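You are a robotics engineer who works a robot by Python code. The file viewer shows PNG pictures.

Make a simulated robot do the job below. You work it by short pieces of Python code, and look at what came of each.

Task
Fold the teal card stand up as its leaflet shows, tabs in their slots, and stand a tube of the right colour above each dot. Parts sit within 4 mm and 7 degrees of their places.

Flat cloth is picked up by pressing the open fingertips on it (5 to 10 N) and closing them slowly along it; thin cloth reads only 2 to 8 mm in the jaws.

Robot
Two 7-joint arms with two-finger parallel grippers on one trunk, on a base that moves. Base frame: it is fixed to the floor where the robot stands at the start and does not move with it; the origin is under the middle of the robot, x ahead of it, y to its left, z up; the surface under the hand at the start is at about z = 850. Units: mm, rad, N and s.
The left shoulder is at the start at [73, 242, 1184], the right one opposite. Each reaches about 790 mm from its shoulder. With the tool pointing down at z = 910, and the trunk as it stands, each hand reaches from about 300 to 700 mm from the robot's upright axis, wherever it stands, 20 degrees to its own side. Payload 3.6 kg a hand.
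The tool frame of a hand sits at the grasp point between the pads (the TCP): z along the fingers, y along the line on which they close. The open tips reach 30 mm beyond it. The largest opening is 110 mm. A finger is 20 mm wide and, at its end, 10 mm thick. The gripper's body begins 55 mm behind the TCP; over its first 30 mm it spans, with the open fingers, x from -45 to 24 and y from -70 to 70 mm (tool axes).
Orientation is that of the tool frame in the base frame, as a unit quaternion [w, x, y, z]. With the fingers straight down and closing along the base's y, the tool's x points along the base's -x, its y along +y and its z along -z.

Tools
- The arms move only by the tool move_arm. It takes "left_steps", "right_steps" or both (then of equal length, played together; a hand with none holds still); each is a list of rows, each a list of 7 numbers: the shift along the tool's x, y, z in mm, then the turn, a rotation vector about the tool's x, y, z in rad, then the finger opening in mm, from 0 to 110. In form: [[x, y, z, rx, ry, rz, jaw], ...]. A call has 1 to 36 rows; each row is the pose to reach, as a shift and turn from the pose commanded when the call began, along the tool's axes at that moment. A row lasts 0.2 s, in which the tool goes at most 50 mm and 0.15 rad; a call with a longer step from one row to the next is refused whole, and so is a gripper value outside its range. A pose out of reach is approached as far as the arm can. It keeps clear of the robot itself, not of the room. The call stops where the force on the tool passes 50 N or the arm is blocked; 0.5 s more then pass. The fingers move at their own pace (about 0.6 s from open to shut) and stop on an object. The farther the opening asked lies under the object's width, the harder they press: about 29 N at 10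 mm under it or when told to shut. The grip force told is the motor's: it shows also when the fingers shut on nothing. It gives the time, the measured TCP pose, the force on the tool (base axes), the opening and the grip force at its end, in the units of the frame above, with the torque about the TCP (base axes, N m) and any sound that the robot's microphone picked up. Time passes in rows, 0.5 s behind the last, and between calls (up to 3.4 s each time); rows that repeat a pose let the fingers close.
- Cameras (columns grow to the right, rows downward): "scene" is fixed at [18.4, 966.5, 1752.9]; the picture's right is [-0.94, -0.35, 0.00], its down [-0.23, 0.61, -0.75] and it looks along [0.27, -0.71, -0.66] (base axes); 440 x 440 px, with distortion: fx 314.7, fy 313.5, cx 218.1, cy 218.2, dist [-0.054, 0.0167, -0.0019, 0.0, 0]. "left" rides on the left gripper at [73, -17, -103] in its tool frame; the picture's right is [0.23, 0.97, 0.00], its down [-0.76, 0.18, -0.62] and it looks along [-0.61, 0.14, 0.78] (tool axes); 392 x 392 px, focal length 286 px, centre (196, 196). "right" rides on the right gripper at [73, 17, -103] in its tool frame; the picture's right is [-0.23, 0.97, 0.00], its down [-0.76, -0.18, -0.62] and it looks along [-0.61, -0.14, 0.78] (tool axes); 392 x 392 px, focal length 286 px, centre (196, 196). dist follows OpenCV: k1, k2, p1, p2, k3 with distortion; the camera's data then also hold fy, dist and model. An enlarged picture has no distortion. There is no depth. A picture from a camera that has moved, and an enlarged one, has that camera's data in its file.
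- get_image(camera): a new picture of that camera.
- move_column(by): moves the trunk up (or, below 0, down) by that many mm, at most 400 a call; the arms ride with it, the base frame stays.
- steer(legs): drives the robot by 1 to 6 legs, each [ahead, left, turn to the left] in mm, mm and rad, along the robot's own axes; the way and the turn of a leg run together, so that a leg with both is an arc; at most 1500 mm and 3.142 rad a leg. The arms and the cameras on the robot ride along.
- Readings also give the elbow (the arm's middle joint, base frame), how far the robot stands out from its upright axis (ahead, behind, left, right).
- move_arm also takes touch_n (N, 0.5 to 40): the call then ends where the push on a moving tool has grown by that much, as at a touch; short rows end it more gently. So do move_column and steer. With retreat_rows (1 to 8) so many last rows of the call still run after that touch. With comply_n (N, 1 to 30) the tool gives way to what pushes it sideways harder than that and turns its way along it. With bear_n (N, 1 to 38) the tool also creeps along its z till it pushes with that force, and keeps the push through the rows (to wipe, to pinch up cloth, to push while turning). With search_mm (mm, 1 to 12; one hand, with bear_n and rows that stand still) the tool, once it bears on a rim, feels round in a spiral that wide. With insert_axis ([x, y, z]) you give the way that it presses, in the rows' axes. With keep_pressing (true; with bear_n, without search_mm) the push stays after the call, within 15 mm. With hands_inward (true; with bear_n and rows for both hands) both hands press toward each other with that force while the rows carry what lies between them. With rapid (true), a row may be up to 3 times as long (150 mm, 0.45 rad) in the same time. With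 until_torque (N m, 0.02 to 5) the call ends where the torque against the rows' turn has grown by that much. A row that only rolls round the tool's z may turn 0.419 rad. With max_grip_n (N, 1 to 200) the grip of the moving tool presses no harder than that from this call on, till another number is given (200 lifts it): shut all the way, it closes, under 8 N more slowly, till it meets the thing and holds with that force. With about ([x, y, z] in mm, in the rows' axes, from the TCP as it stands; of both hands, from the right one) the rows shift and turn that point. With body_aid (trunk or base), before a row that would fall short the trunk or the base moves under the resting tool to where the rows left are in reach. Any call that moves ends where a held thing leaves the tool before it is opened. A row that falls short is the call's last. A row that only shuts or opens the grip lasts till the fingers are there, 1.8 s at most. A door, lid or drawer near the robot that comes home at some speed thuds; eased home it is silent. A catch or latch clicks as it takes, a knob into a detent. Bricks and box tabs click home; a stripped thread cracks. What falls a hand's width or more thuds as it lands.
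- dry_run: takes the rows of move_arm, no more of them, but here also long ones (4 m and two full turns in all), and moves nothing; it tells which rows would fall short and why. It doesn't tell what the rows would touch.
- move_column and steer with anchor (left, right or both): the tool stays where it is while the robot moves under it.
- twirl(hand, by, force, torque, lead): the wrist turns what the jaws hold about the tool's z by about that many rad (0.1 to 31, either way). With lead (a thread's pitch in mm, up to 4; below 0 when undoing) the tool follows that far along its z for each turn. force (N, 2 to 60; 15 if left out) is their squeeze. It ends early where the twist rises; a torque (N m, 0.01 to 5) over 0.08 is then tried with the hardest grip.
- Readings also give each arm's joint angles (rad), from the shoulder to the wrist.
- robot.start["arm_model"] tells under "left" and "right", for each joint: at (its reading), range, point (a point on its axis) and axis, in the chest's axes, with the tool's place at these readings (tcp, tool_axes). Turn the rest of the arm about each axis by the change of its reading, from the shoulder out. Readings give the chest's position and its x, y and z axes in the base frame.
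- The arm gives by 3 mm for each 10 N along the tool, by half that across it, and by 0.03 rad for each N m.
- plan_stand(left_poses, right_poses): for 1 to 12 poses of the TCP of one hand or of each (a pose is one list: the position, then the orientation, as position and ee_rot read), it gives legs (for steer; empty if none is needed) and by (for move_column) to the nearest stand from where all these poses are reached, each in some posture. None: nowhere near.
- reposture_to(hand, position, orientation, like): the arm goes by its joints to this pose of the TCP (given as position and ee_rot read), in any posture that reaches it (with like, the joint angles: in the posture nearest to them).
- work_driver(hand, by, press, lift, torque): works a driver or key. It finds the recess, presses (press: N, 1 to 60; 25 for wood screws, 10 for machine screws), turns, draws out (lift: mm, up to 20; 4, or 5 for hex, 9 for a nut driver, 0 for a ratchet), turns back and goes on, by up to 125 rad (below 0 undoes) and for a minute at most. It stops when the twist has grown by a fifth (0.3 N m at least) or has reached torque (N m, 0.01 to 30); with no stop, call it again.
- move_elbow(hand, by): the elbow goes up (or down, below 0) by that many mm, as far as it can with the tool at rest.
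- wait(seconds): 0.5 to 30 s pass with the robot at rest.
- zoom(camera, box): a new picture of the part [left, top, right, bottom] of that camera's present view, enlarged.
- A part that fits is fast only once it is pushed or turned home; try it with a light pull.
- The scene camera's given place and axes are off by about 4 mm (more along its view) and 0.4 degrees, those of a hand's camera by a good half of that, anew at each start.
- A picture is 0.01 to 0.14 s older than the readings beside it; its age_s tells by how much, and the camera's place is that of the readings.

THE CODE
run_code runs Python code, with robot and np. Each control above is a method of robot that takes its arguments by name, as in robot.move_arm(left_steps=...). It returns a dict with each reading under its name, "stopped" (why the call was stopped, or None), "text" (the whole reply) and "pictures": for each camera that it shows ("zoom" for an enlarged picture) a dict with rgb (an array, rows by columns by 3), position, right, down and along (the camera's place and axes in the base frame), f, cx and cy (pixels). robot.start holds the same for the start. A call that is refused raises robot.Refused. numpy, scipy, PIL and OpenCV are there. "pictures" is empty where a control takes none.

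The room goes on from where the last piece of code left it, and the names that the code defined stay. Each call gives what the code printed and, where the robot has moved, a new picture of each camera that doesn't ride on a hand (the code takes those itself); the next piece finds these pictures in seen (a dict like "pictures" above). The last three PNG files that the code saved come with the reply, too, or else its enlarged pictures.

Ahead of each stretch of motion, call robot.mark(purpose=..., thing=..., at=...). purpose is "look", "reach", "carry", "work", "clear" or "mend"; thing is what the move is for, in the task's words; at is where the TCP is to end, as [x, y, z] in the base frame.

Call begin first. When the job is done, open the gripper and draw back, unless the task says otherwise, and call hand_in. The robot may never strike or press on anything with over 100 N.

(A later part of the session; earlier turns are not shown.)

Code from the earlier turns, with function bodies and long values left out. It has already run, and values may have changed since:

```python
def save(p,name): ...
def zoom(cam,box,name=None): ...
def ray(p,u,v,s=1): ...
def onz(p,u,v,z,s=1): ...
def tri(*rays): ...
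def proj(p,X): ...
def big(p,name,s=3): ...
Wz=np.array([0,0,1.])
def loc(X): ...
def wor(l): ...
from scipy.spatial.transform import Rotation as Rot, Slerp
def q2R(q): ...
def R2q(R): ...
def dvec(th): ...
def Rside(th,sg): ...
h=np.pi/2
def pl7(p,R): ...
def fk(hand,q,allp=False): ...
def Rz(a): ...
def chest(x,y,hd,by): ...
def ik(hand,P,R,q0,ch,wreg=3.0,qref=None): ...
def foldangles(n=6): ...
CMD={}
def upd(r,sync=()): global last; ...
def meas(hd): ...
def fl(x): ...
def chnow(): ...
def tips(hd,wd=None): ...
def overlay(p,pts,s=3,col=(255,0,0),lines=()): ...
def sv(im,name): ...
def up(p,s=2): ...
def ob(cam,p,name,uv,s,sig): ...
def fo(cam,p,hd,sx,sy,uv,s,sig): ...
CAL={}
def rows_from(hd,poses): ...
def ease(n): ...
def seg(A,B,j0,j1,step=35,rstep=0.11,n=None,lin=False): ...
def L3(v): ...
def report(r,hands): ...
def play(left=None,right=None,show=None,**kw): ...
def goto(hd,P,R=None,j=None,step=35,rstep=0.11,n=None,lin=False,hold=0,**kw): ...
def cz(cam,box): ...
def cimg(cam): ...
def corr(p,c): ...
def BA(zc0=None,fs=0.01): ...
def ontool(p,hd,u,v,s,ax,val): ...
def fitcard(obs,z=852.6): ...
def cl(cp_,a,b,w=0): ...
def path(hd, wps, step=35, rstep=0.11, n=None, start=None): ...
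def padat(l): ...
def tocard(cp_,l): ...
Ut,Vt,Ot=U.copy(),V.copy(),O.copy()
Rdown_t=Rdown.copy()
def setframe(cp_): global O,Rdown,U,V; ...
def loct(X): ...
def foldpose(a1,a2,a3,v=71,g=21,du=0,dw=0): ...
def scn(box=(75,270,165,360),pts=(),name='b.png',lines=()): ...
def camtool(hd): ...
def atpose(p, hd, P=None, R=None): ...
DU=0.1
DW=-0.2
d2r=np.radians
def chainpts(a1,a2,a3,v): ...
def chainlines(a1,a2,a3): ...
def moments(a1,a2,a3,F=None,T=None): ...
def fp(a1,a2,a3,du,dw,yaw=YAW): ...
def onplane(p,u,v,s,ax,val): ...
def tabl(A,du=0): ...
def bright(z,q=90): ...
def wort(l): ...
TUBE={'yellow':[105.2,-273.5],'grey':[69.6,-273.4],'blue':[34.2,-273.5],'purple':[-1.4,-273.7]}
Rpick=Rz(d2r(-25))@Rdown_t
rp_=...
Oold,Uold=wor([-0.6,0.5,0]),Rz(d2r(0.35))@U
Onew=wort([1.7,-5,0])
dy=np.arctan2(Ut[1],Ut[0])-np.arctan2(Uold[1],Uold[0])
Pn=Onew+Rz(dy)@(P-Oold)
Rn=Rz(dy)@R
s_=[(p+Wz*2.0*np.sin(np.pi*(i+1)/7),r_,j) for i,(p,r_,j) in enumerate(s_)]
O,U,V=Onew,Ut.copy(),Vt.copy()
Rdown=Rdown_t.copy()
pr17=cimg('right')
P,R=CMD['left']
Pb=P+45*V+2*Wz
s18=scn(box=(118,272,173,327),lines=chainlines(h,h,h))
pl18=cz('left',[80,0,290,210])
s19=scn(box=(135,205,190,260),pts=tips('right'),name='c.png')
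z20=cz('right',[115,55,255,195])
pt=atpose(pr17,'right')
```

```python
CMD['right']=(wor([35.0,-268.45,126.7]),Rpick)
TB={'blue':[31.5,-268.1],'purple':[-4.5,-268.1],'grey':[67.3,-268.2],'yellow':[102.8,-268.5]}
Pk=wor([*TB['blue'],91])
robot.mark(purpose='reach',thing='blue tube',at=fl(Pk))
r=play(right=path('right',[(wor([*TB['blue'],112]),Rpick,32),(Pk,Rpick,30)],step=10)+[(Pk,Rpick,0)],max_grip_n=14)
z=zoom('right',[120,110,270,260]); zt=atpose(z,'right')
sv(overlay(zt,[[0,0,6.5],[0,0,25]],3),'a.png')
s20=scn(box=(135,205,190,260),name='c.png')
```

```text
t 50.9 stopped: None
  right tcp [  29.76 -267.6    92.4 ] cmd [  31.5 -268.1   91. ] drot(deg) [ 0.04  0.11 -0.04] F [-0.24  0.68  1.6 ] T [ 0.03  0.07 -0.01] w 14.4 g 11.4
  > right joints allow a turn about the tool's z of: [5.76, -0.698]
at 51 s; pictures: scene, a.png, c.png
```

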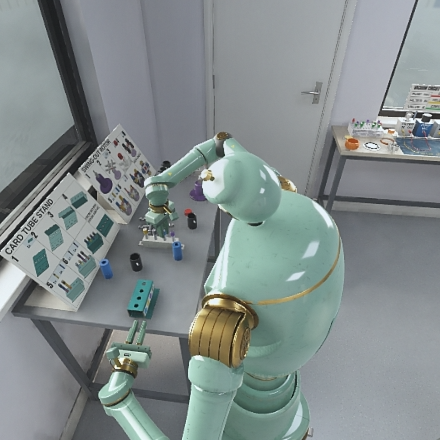

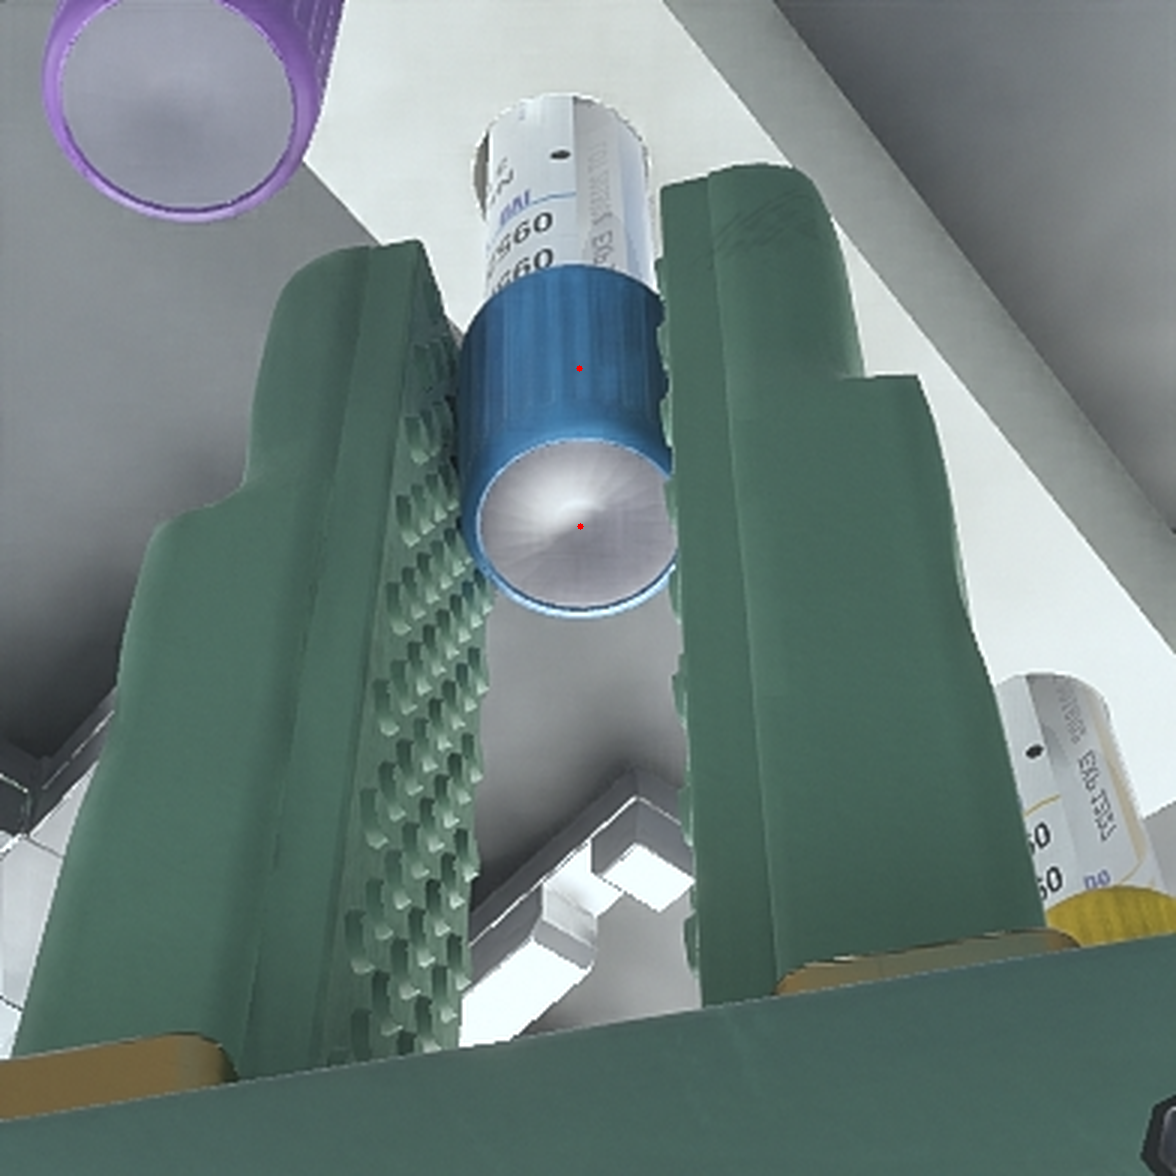

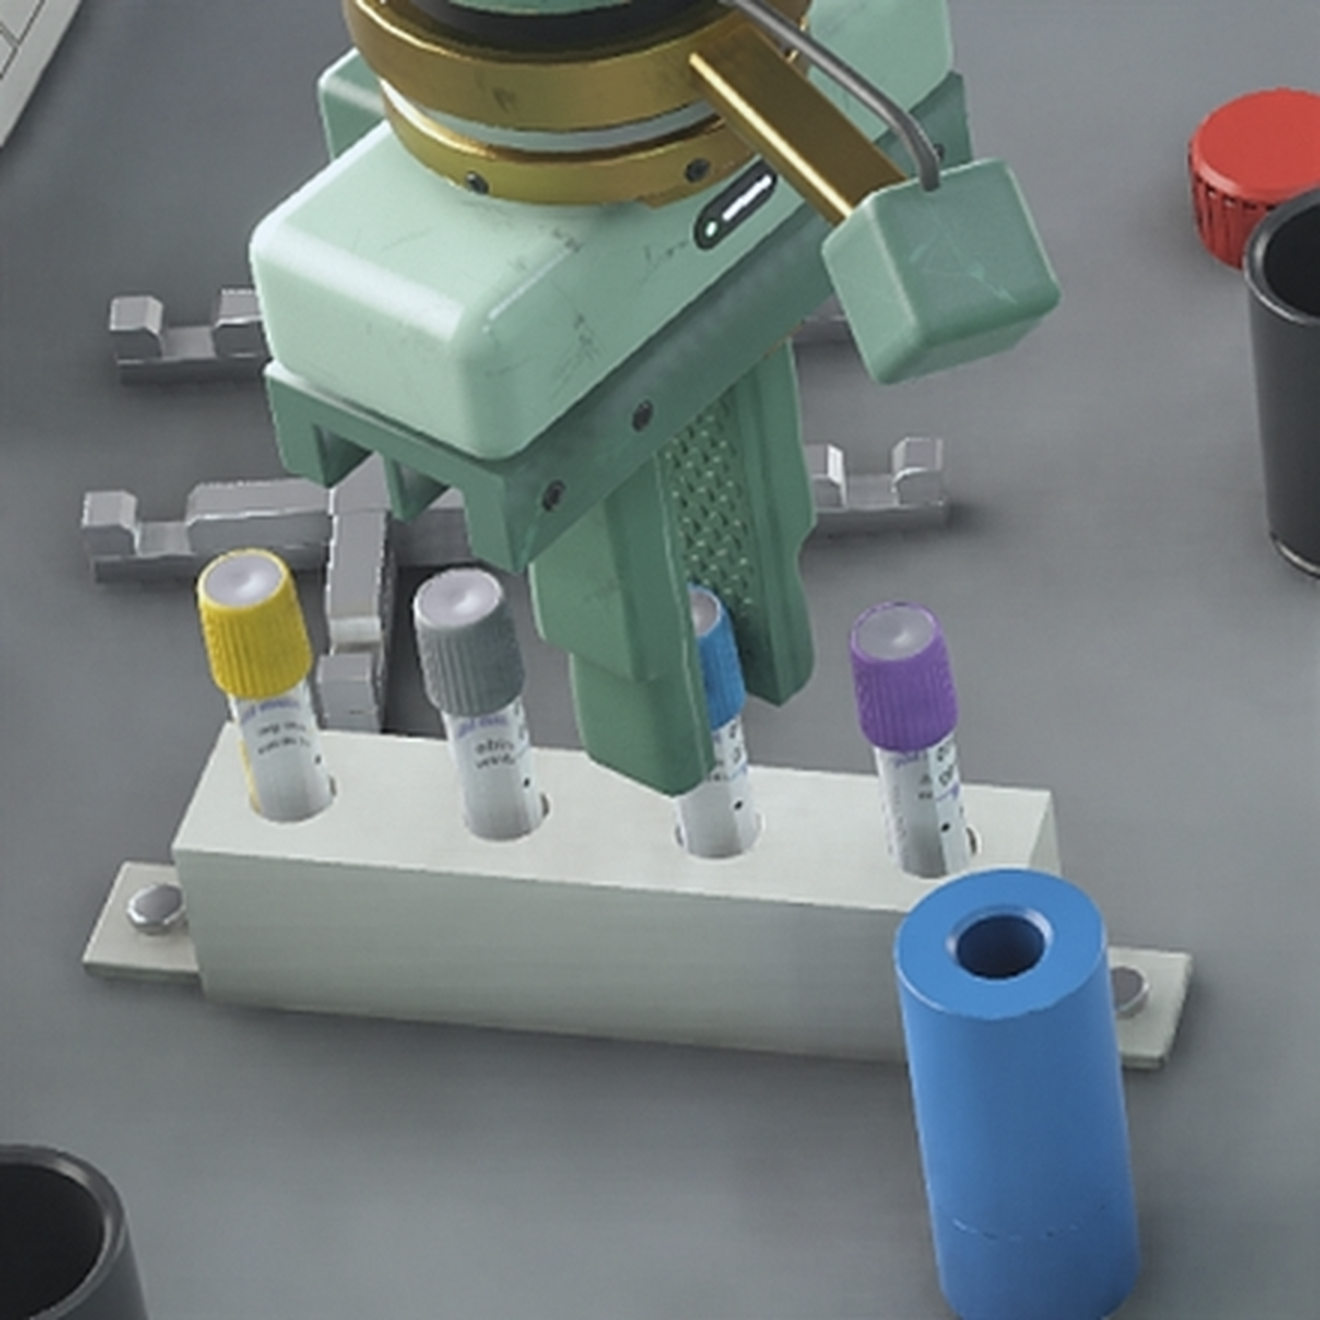

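```python
Rplace=Rz(d2r(-70))@Rdown_t
HOLE={'blue':[45.6,43.3],'yellow':[45.7,14.2],'purple':[45.85,-14.8],'grey':[46.0,-43.9]}
def carry(name,off=(0,0),wh=142,R=None):
    R=Rplace if R is None else R
    a=loc(CMD['right'][0]); b=np.array(HOLE[name])+off
    robot.mark(purpose='carry',thing=name+' tube',at=fl(wor([*b,89])))
    def Ry(t): return Rz(d2r(-25-45*t))@Rdown_t
    mid=lambda t,w: wor([a[0]+(b[0]-a[0])*t,a[1]+(b[1]-a[1])*t,w])
    s_=path('right',[(wor([a[0],a[1],115]),Rpick,0),(wor([a[0],a[1],143]),Rpick,0),(mid(0.2,168),Ry(0.2),0),(mid(0.8,163),Ry(0.85),0),(wor([*b,wh]),R,0)],step=27)
    return play(right=s_)
r=carry('blue')
def views(name,w=50):
    X=wor([*HOLE[name],w]); out={}
    for cam,half in(('right',40),('left',55),('scene',15)):
        full=robot.get_image(camera=cam)['pictures'][cam]; uv=proj(corr(full,CAL[cam]),X+Wz*(8 if cam!='right' else 0))
        n=full['rgb'].shape[0]; uv=np.clip(uv,half,n-half)
        out[cam]=cz(cam,[int(uv[0]-half),int(uv[1]-half),int(uv[0]+half),int(uv[1]+half)])
    for cam,f in(('right','a.png'),('left','b.png'),('scene','c.png')):
        sv(overlay(out[cam],[wor([*HOLE[name],45])],2),f)
    return out
vw=views('blue')
```

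```text
t 54.4 stopped: None
  right tcp [ 42.44  44.91 142.3 ] cmd [ 45.6  43.3 142. ] drot(deg) [ 0.15  0.17 -0.11] F [-0.97 -0.58 -0.5 ] T [ 0.   -0.03  0.  ] w 14.5 g 14.2
  > right joints allow a turn about the tool's z of: [4.538, -1.92]
at 54 s; pictures: scene, a.png, b.png, c.png
```

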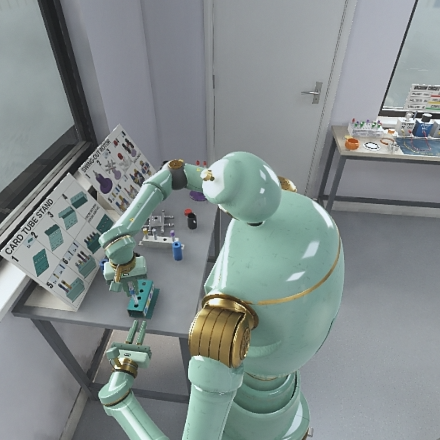

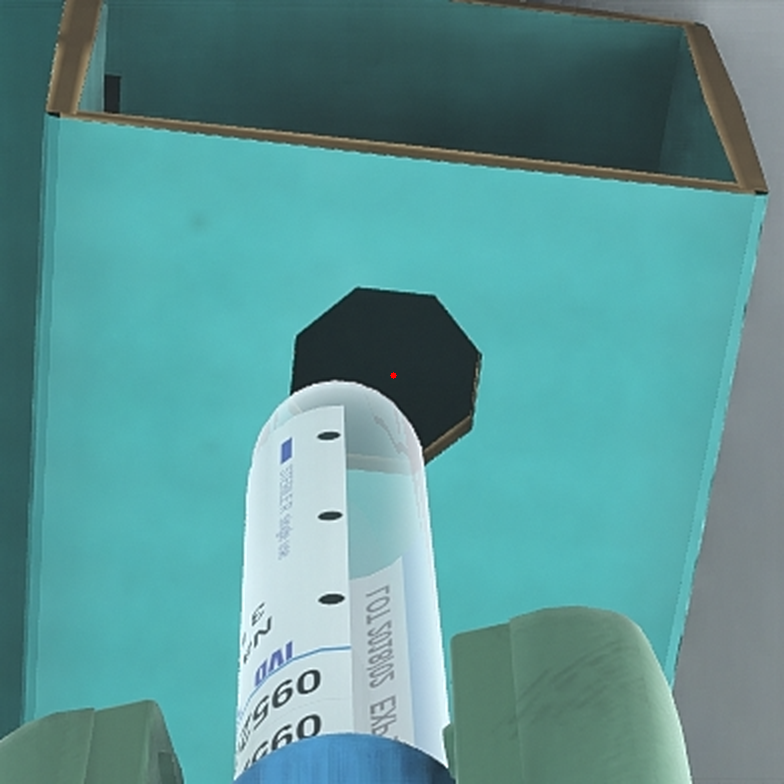

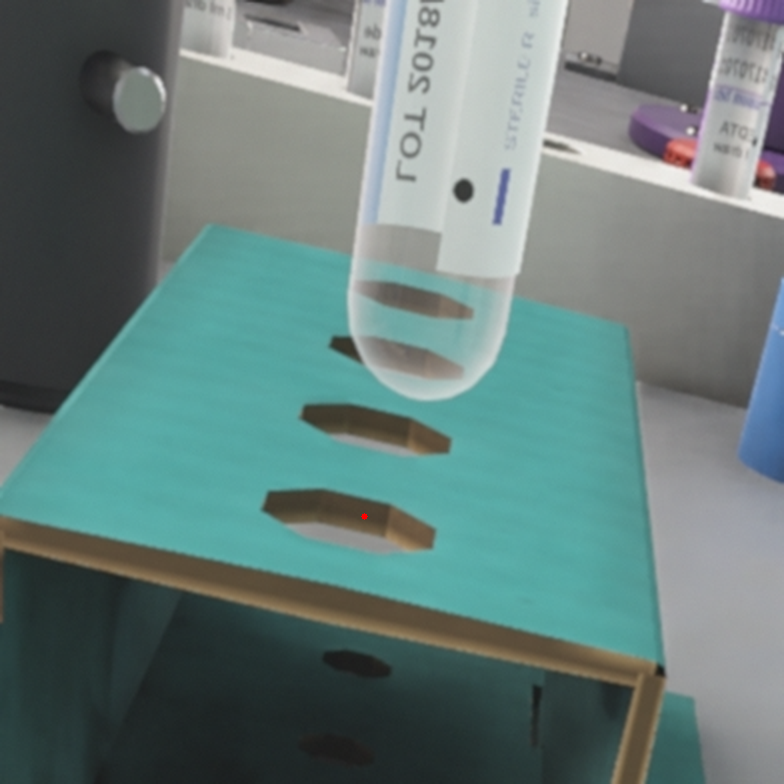

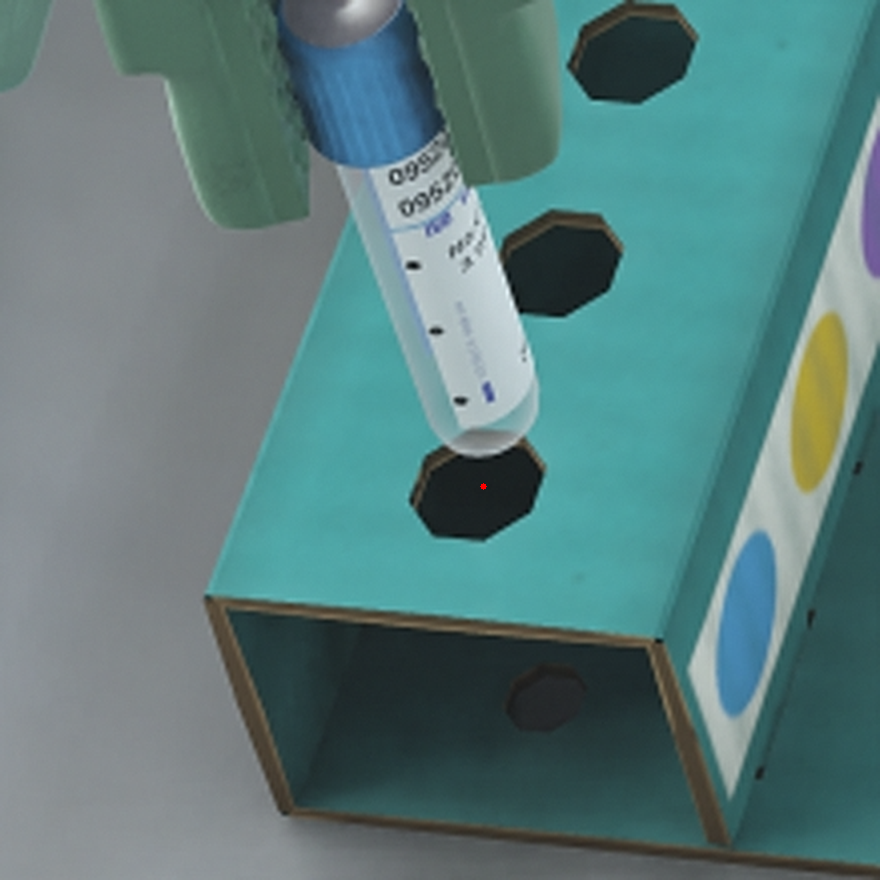

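```python
def offset(name,vw,obs,axis=None):
    Hh=wor([*HOLE[name],45]); rays=[]; N=[]
    for cam,(huv,suv) in obs.items():
        p=dict(vw[cam]); o,d=ray(p,*huv,2); e=Hh-o; p['position']=o+(e-d*(e@d))
        rays.append(ray(p,*suv,2))
        if axis and cam in axis:
            n=np.cross(rays[-1][1],ray(p,*axis[cam],2)[1]); N.append(L3(n/np.linalg.norm(n)))
    x,e=tri(*rays); d=L3(x-Hh); P,R=CMD['right']
    print('sphere - hole',d,'err',round(e,2),'in cmd tool',R.T@(x-P),'in meas tool',R.T@(x-meas('right')[0]))
    if N:
        N=np.array(N); t=np.linalg.lstsq(N[:,:2],-N[:,2],rcond=None)[0]; print('lean deg (top toward U,V)',np.degrees(t),N)
    return d
d=offset('blue',vw,{'right':((383,379),(338,471)),'left':((349,523),(428,320)),'scene':((478,487),(481,399))},{'right':(341,750),'left':(478,0),'scene':(339,2)})
```

```text
sphere - hole [-3.19 -0.89 15.85] err 0.34 in cmd tool [ 0.25 -3.3  81.15] in meas tool [-2.34 -0.89 81.45]
lean deg (top toward U,V) [0.55 2.04] [[-0.99 -0.13  0.01]
 [-1.   -0.02  0.02]
 [-0.83 -0.55  0.03]]
at 54 s; pictures: none, as the robot has not moved
```

```python
def intool(p,uv,z,s=2):
    q=atpose(p,'right'); o,d=ray(q,*uv,s); return o+d*(z-o[2])/d[2]
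for z in (80,81.2,82.5): print(intool(vw['right'],(338,471),z))
z=zoom('right',[120,60,270,210]); zt=atpose(z,'right')
sv(overlay(zt,[[0,0,6.5],[0,0,25],[0,0,81.2]],3),'a.png')
s21=scn(box=(118,272,158,312),lines=[(wor([42.4,42.4,45]),wor([42.4,42.4,135.5]))],pts=[wor([42.4,42.4,60.85])])
```

```text
[-1.25 -1.04 80.  ]
[-1.75 -1.16 81.2 ]
[-2.29 -1.28 82.5 ]
at 54 s; pictures: a.png, b.png
```

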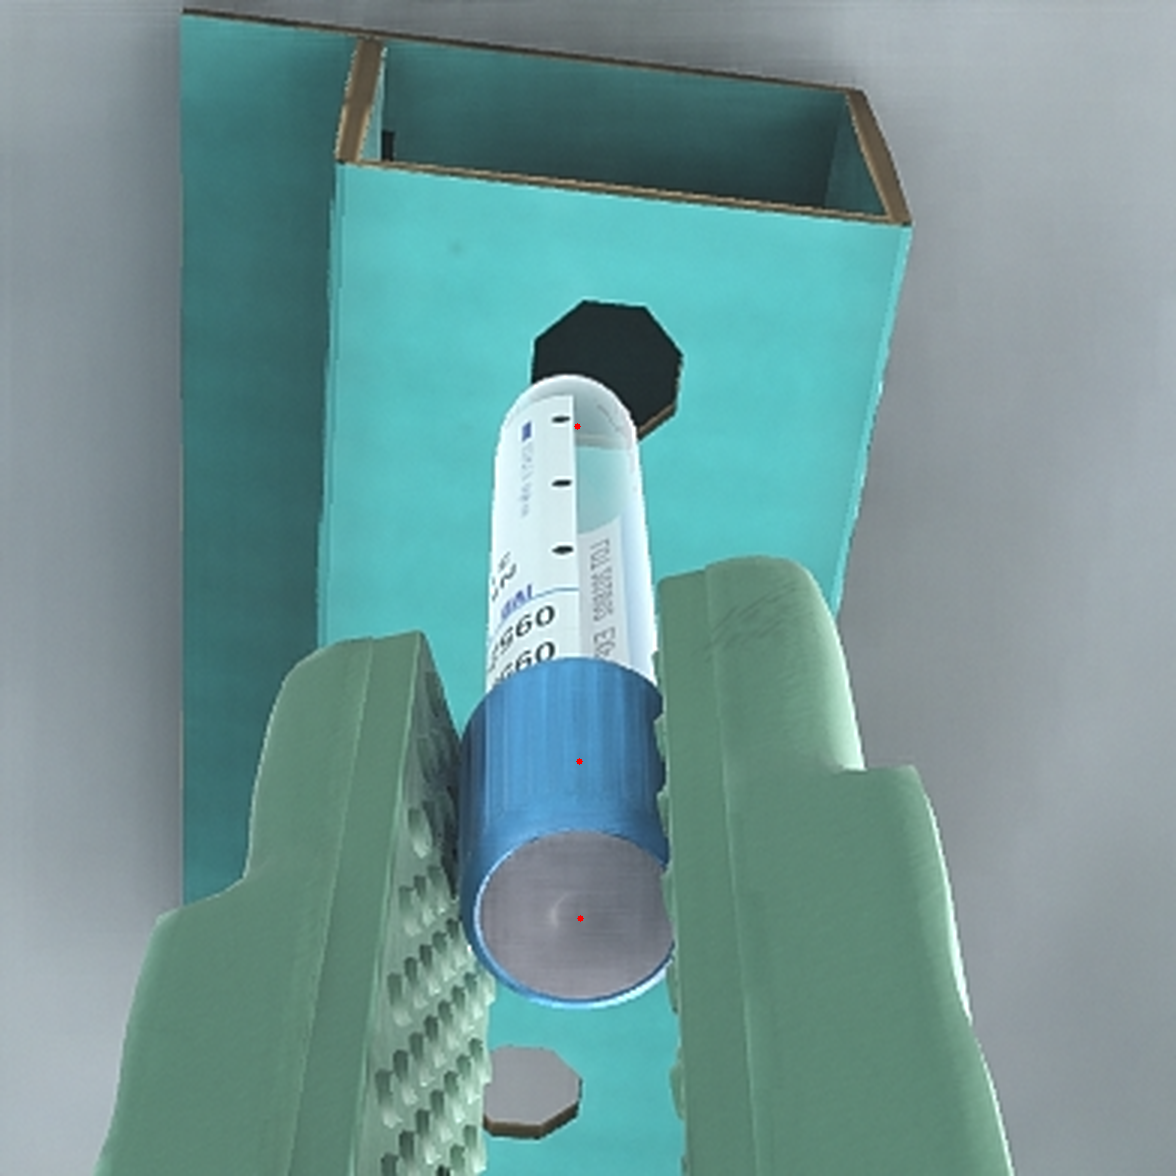

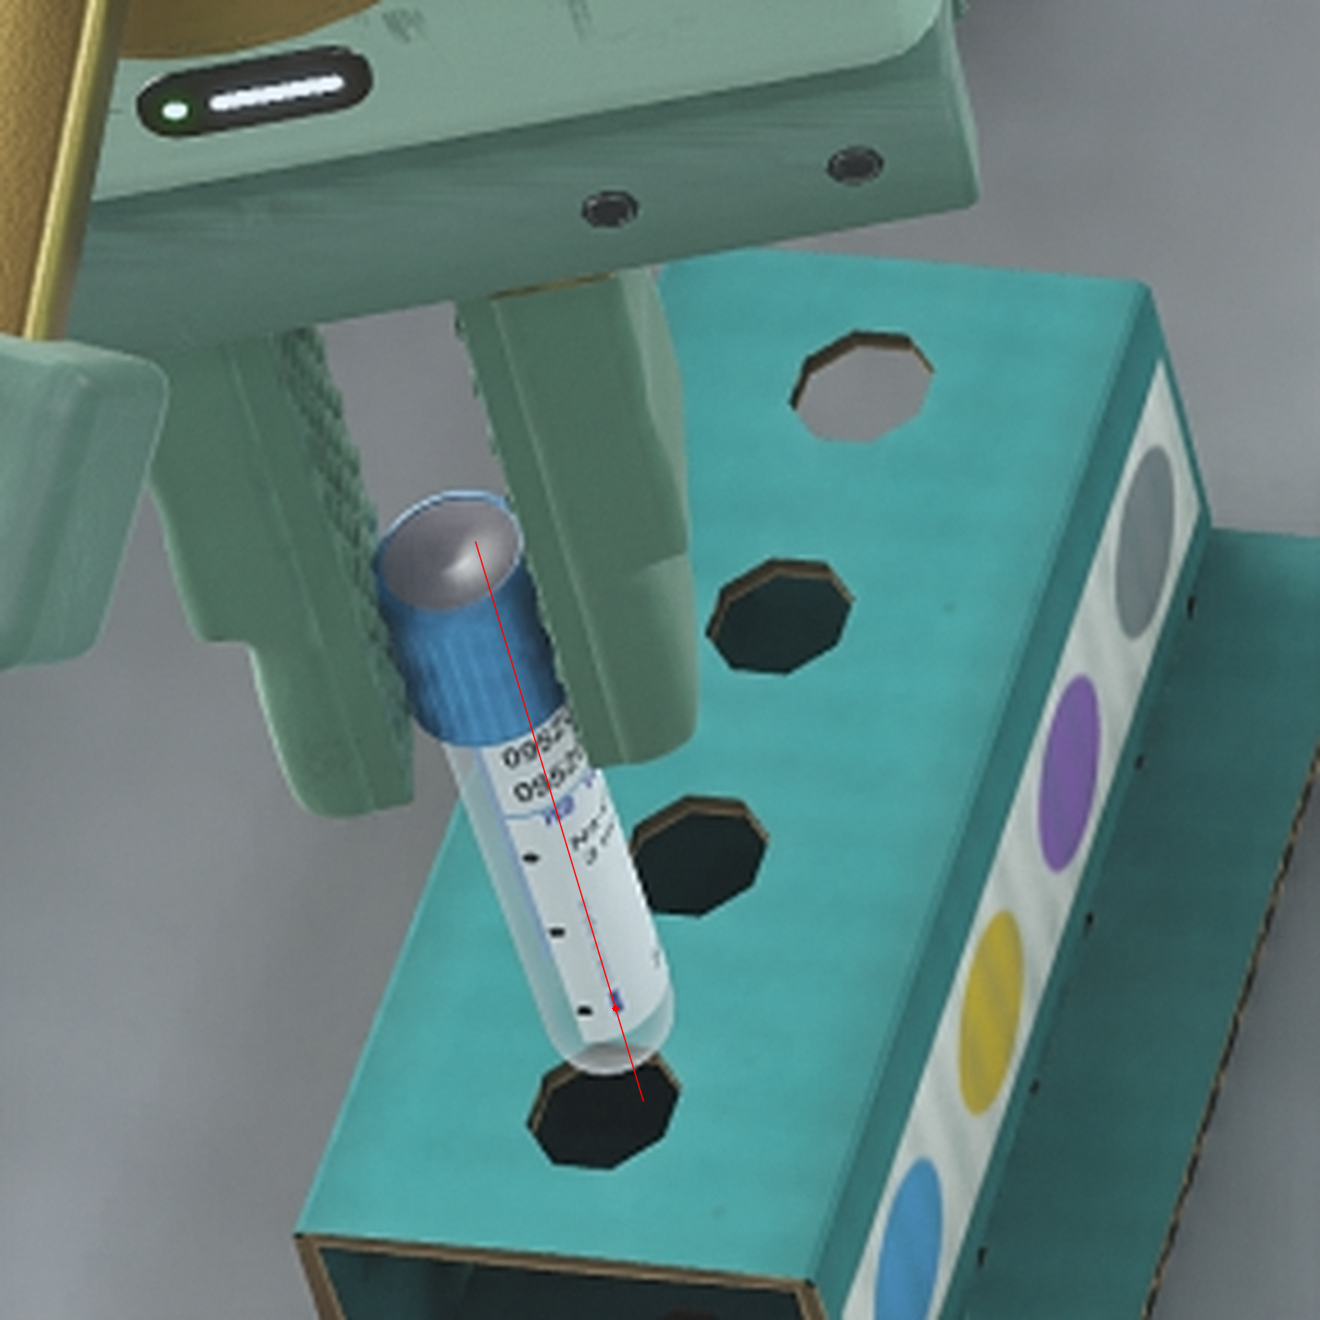

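```python
def untilt(R,lu,lv):
    # remove a lean of the tube's top toward +U (lu) and +V (lv), degrees
    return Rot.from_rotvec(-d2r(lu)*V+d2r(lv)*U).as_matrix()@R
def insert(d,lu=0,lv=0,wend=7.0):
    P,R=CMD['right']; S=P+R@[0,0,81.2]; R2=untilt(R,lu,lv)
    base=S-d[0]*U-d[1]*V-R2@[0,0,81.2]; tot=45+d[2]-wend
    dz=[3,6]+list(np.linspace(6,tot,11)[1:])
    s_=[(base-z*Wz,R2,0) for z in dz]
    s_[0]=(0.75*base+0.25*P-3*Wz,Slerp([0,1],Rot.from_matrix([R,R2]))(0.75).as_matrix(),0)
    r=play(right=s_,touch_n=3)
    if r['stopped']:
        b=base.copy(); b[2]=meas('right')[0][2]; CMD['right']=(b,R2)
    return r
r=insert(d,0.5,1.6)
def after():
    scn(box=(118,272,168,322)); sv(overlay(cz('left',[80,0,290,210]),[],3),'a.png')
after()
```

```text
t 57.1 stopped: None
  right tcp [45.77 43.78 89.8 ] cmd [48.08 41.93 88.12] drot(deg) [-0.19  0.01 -0.11] F [0.63 0.05 0.2 ] T [-0.01  0.01  0.03] w 14.5 g 14.9
  > right joints allow a turn about the tool's z of: [4.538, -1.92]
at 57 s; pictures: scene, b.png, a.png
```

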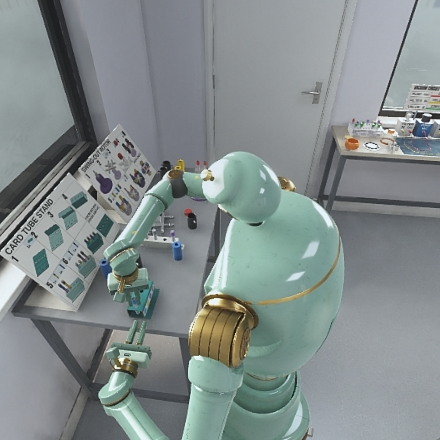

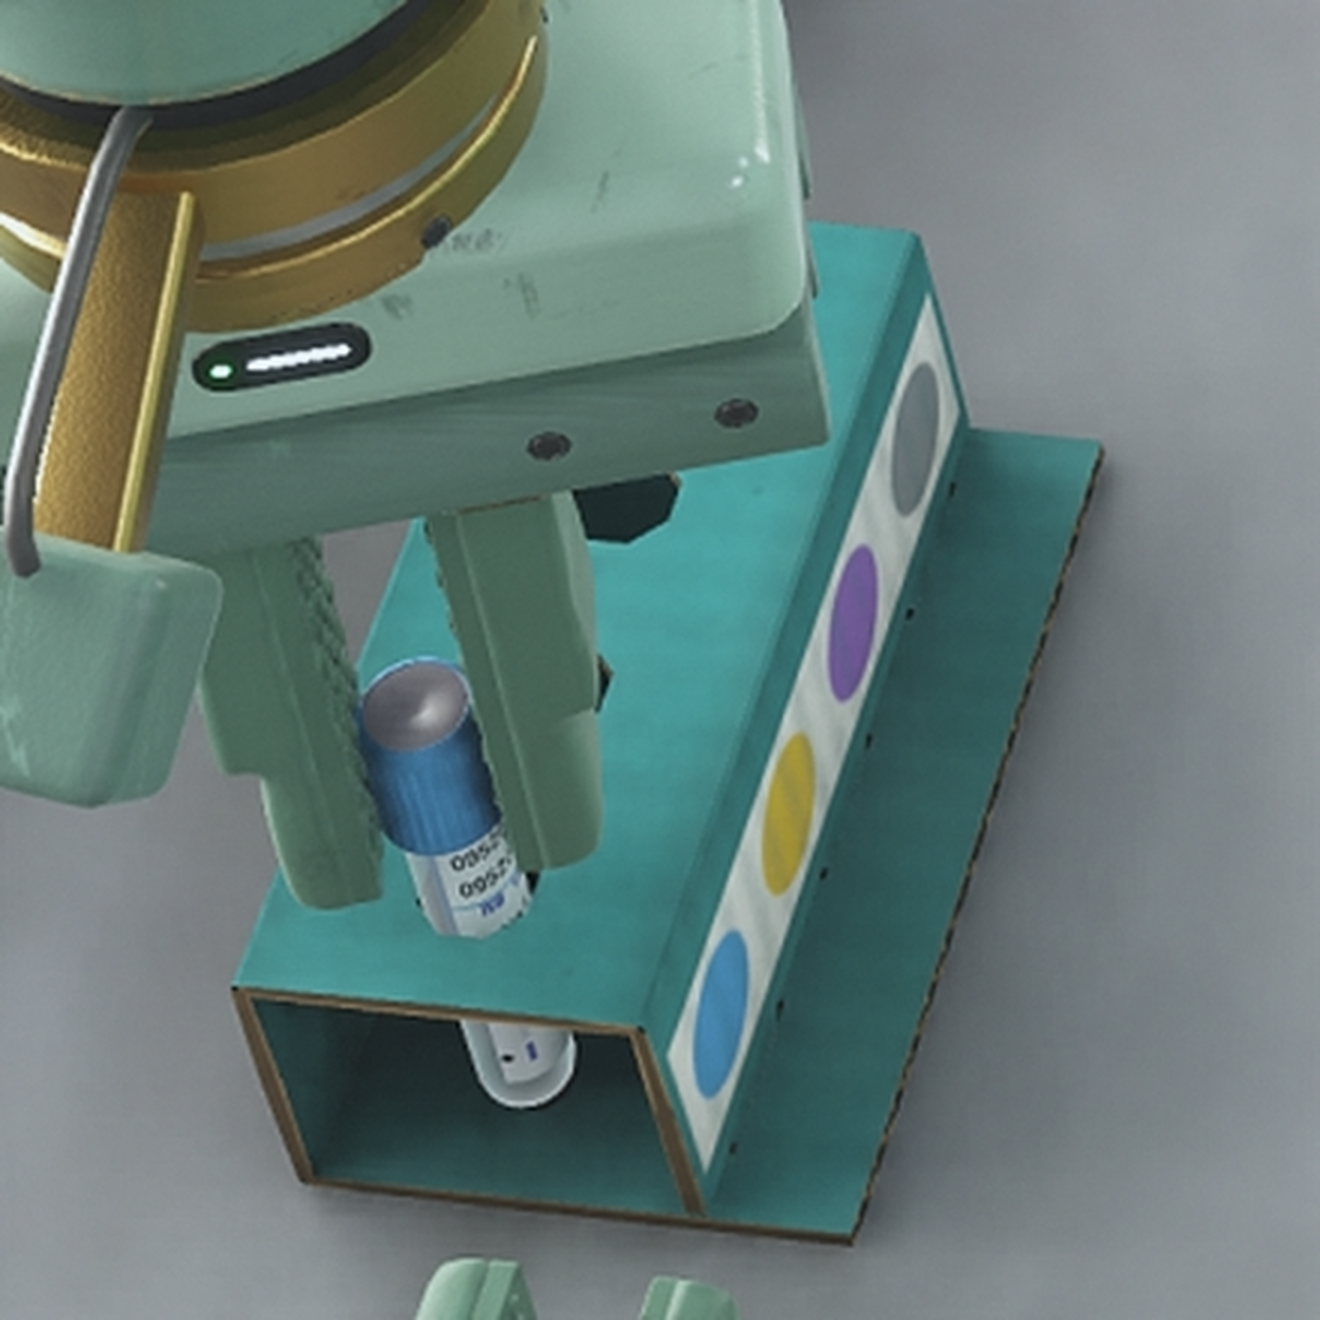

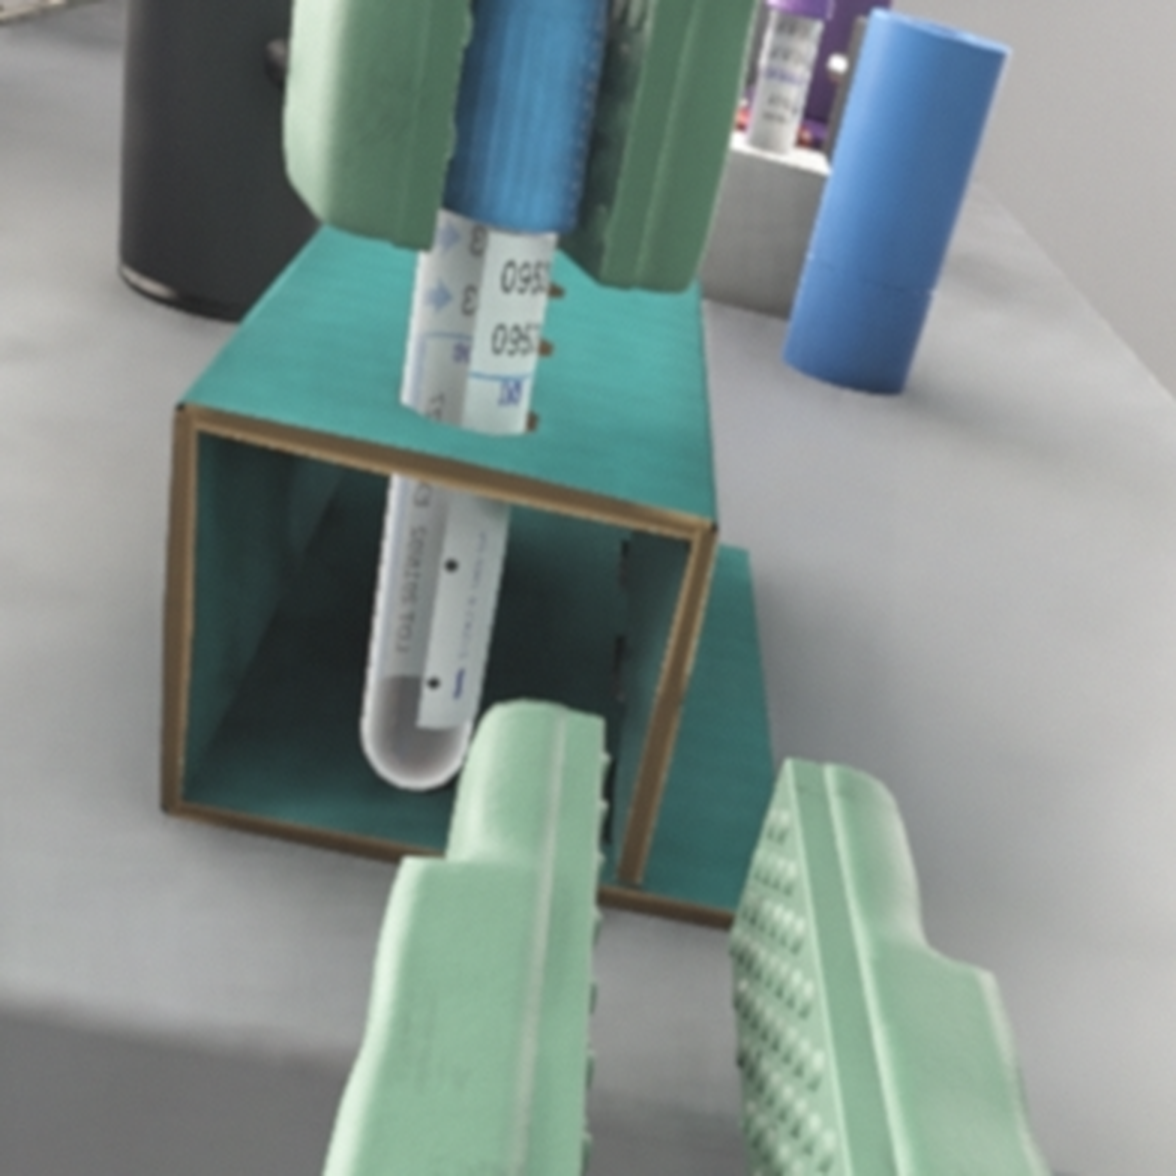

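```python
def release(name,up=38):
    P,R=CMD['right']
    robot.mark(purpose='clear',thing=name+' tube',at=fl(P+up*Wz))
    return play(right=[(P,R,27)]+seg((P,R),(P+up*Wz,R),27,27,n=3))
def fetch(name):
    a=loc(CMD['right'][0]); b=TB[name]; Pk=wor([*b,91])
    robot.mark(purpose='reach',thing=name+' tube',at=fl(Pk))
    mid=lambda t,w: wor([a[0]+(b[0]-a[0])*t,a[1]+(b[1]-a[1])*t,w])
    s_=path('right',[(mid(0.3,143),Rz(d2r(-56))@Rdown_t,32),(mid(0.87,143),Rz(d2r(-29))@Rdown_t,32),(wor([*b,127]),Rpick,32)],step=34)
    s_+=[(wor([*b,w]),Rpick,32) for w in (117,105,96,91)]
    return play(right=s_)
def grip():
    P,R=CMD['right']; r=play(right=[(P,R,0)],max_grip_n=14); return r
def capview():
    z=zoom('right',[120,110,270,260]); zt=atpose(z,'right'); sv(overlay(zt,[[0,0,6.5],[0,0,25]],2),'c.png'); return z
release('blue'); fetch('yellow'); after(); zc_=capview()
```

```text
t 58.5 stopped: None
  right tcp [ 46.06  42.06 127.  ] cmd [ 48.08  41.93 126.12] drot(deg) [-0.03  0.02 -0.11] F [-0.02 -0.1   0.6 ] T [ 0.04 -0.02 -0.05] w 27.3 g 0.0
  > right joints allow a turn about the tool's z of: [4.538, -1.92]
t 61.6 stopped: None
  right tcp [ 101.68 -268.82   92.6 ] cmd [ 102.8 -268.5   91. ] drot(deg) [ 0.04  0.11 -0.16] F [ 0.12 -0.75  0.5 ] T [ 0.01 -0.01  0.01] w 30.4 g 0.0
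  > right joints allow a turn about the tool's z of: [5.934, -0.524]
at 62 s; pictures: scene, b.png, a.png, c.png
```

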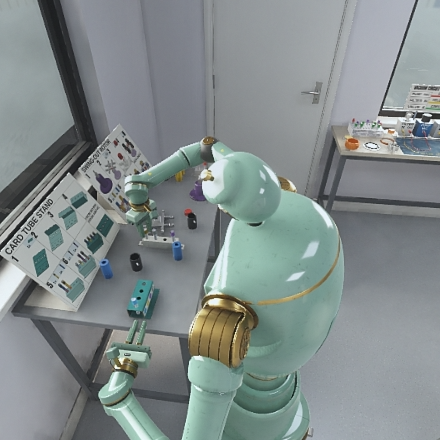

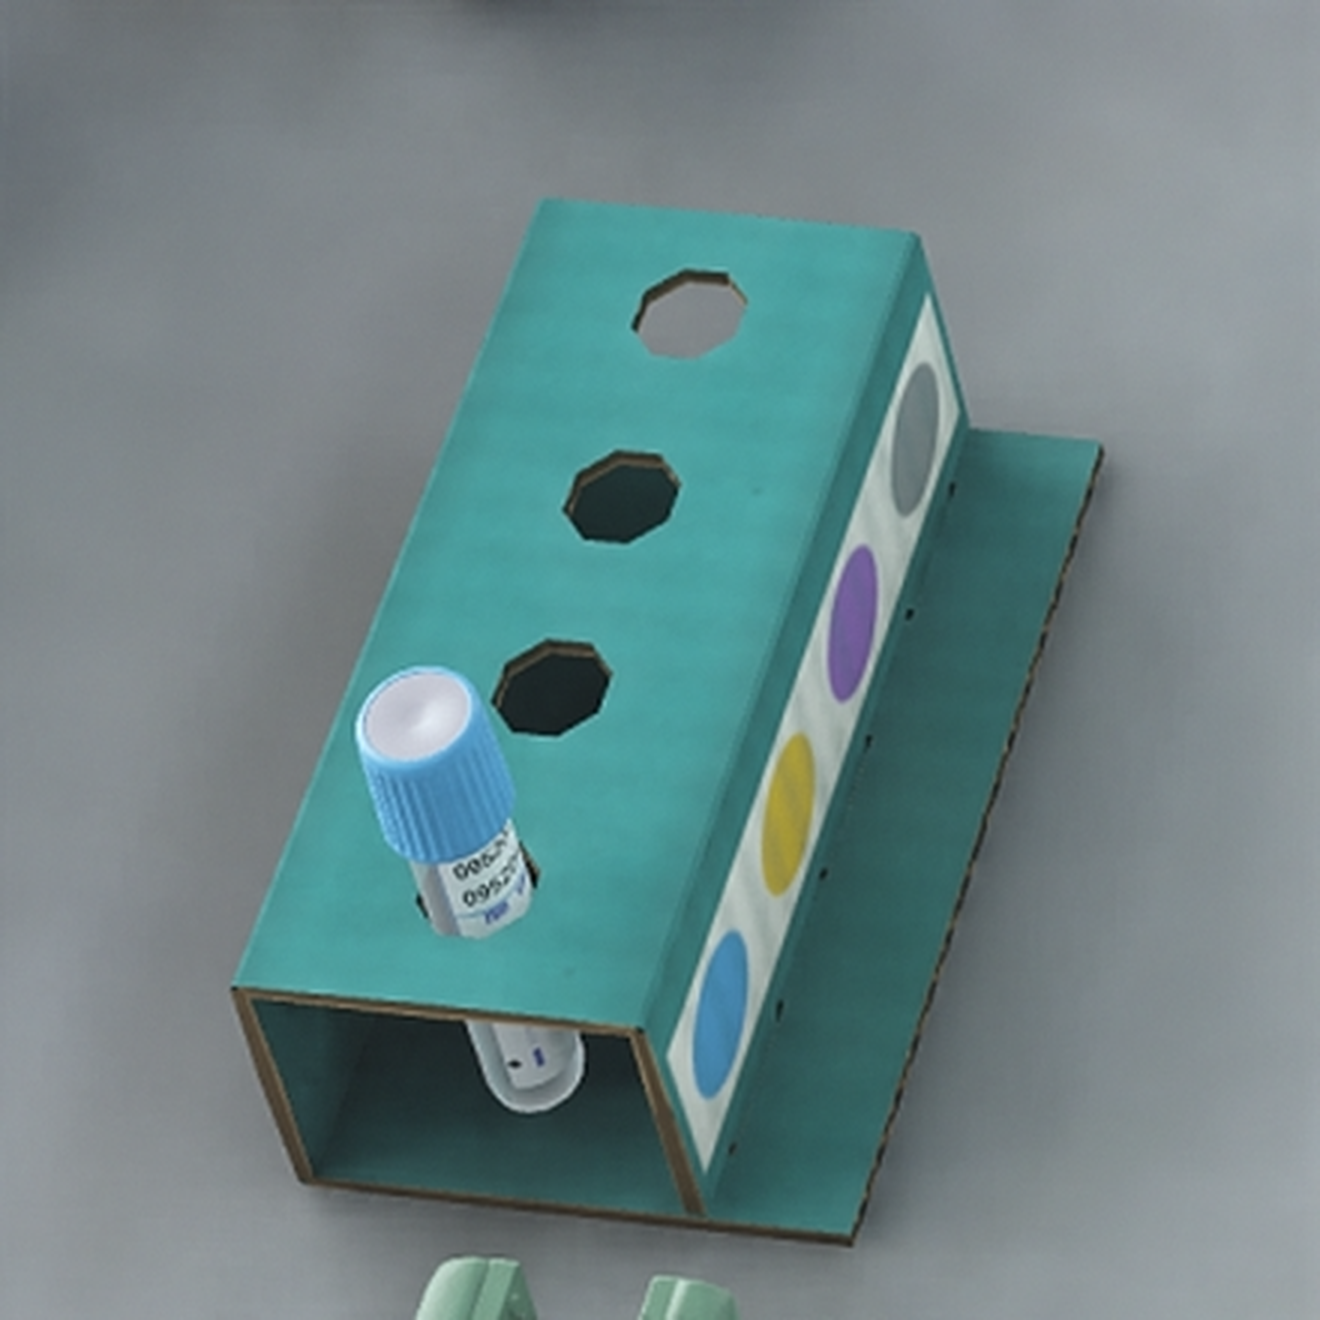

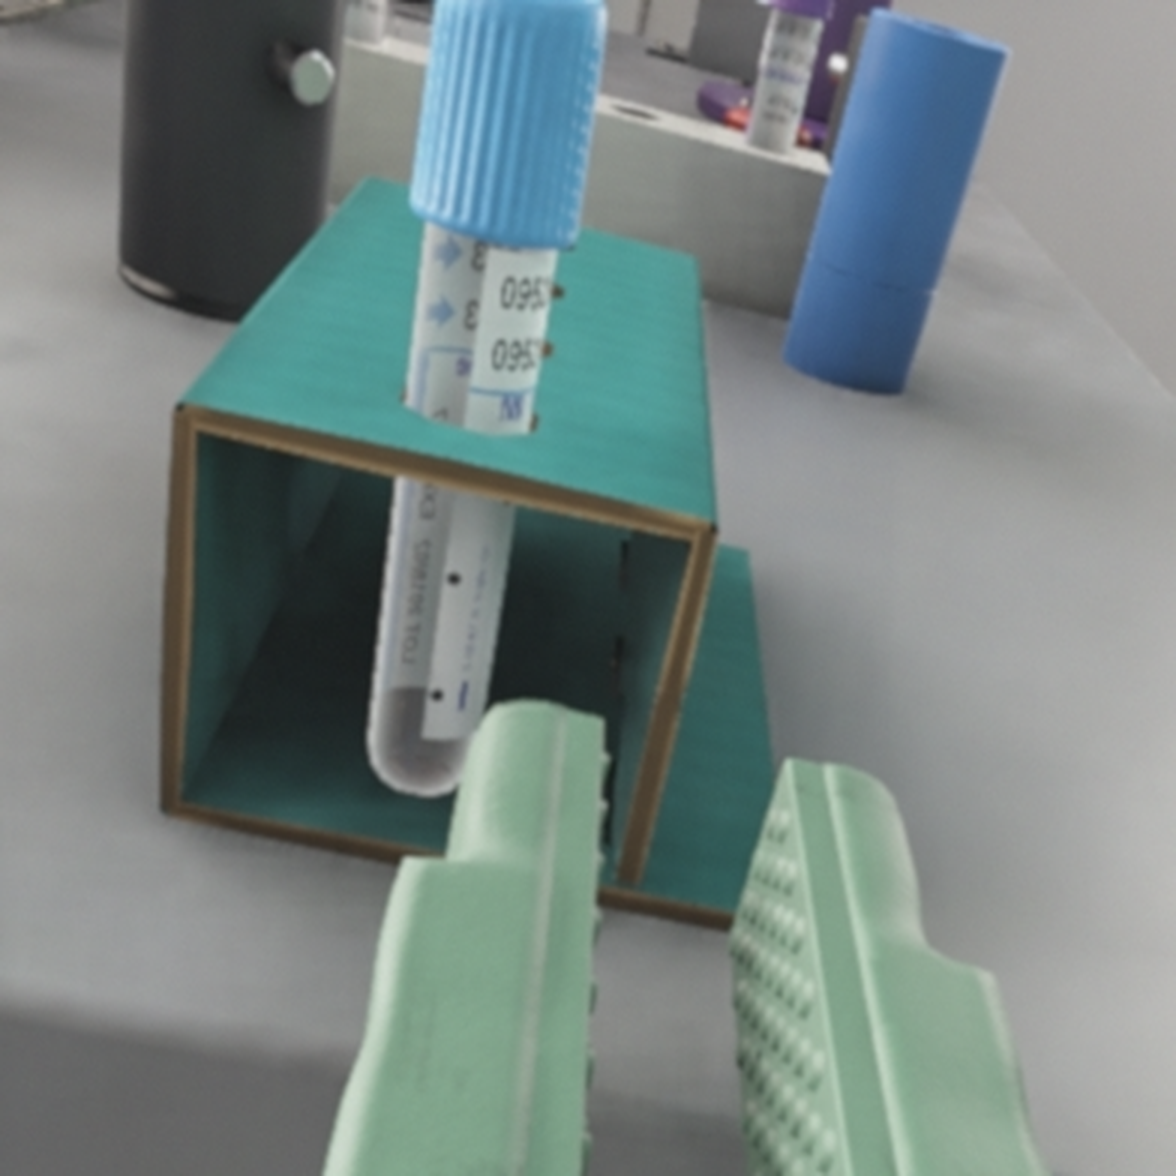

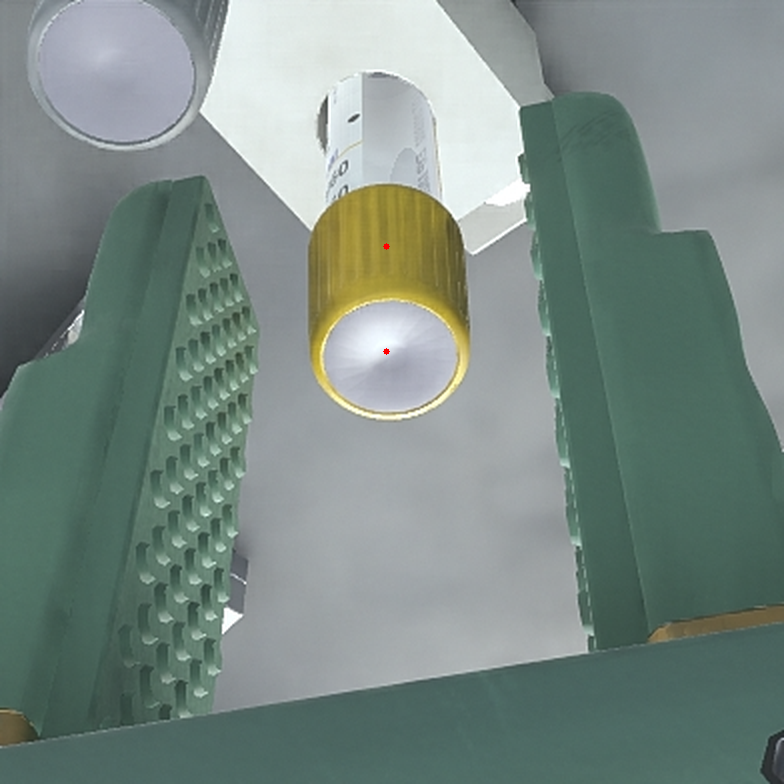

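```python
sH=cz('scene',[118,272,168,322])
for n,uv in (('yellow',(552,687)),('purple',(622,497)),('grey',(689,314))):
    HOLE[n]=list(loc(onz(sH,*uv,895,3))[:2]-[0.6,0]); print(n,HOLE[n])
grip()
r=carry('yellow',off=(1.8,-0.4),wh=140,R=untilt(Rplace,0.5,1.6))
vw=views('yellow')
```

```text
yellow [np.float64(46.341715992574215), np.float64(14.642285830176178)]
purple [np.float64(46.28657075530105), np.float64(-14.200229176017215)]
grey [np.float64(46.28591252195301), np.float64(-43.15988081944027)]
t 63.0 stopped: None
  right tcp [ 101.68 -268.82   92.4 ] cmd [ 102.8 -268.5   91. ] drot(deg) [ 0.08  0.22 -0.16] F [-0.12  0.75  0.2 ] T [-0.01  0.01  0.  ] w 14.5 g 13.5
  > left_mean force: [0.17, 0.1, 0.0]
  > right_mean force: [0.09, 0.12, 0.17]
  > right joints allow a turn about the tool's z of: [5.934, -0.524]
t 66.1 stopped: None
  right tcp [ 46.05  14.56 142.1 ] cmd [ 48.14  14.24 140.  ] drot(deg) [-0.05  0.34 -0.01] F [ 0.36  0.22 -0.8 ] T [-0.01  0.01  0.02] w 14.5 g 14.1
  > right joints allow a turn about the tool's z of: [4.538, -1.92]
at 66 s; pictures: scene, a.png, b.png, c.png
```

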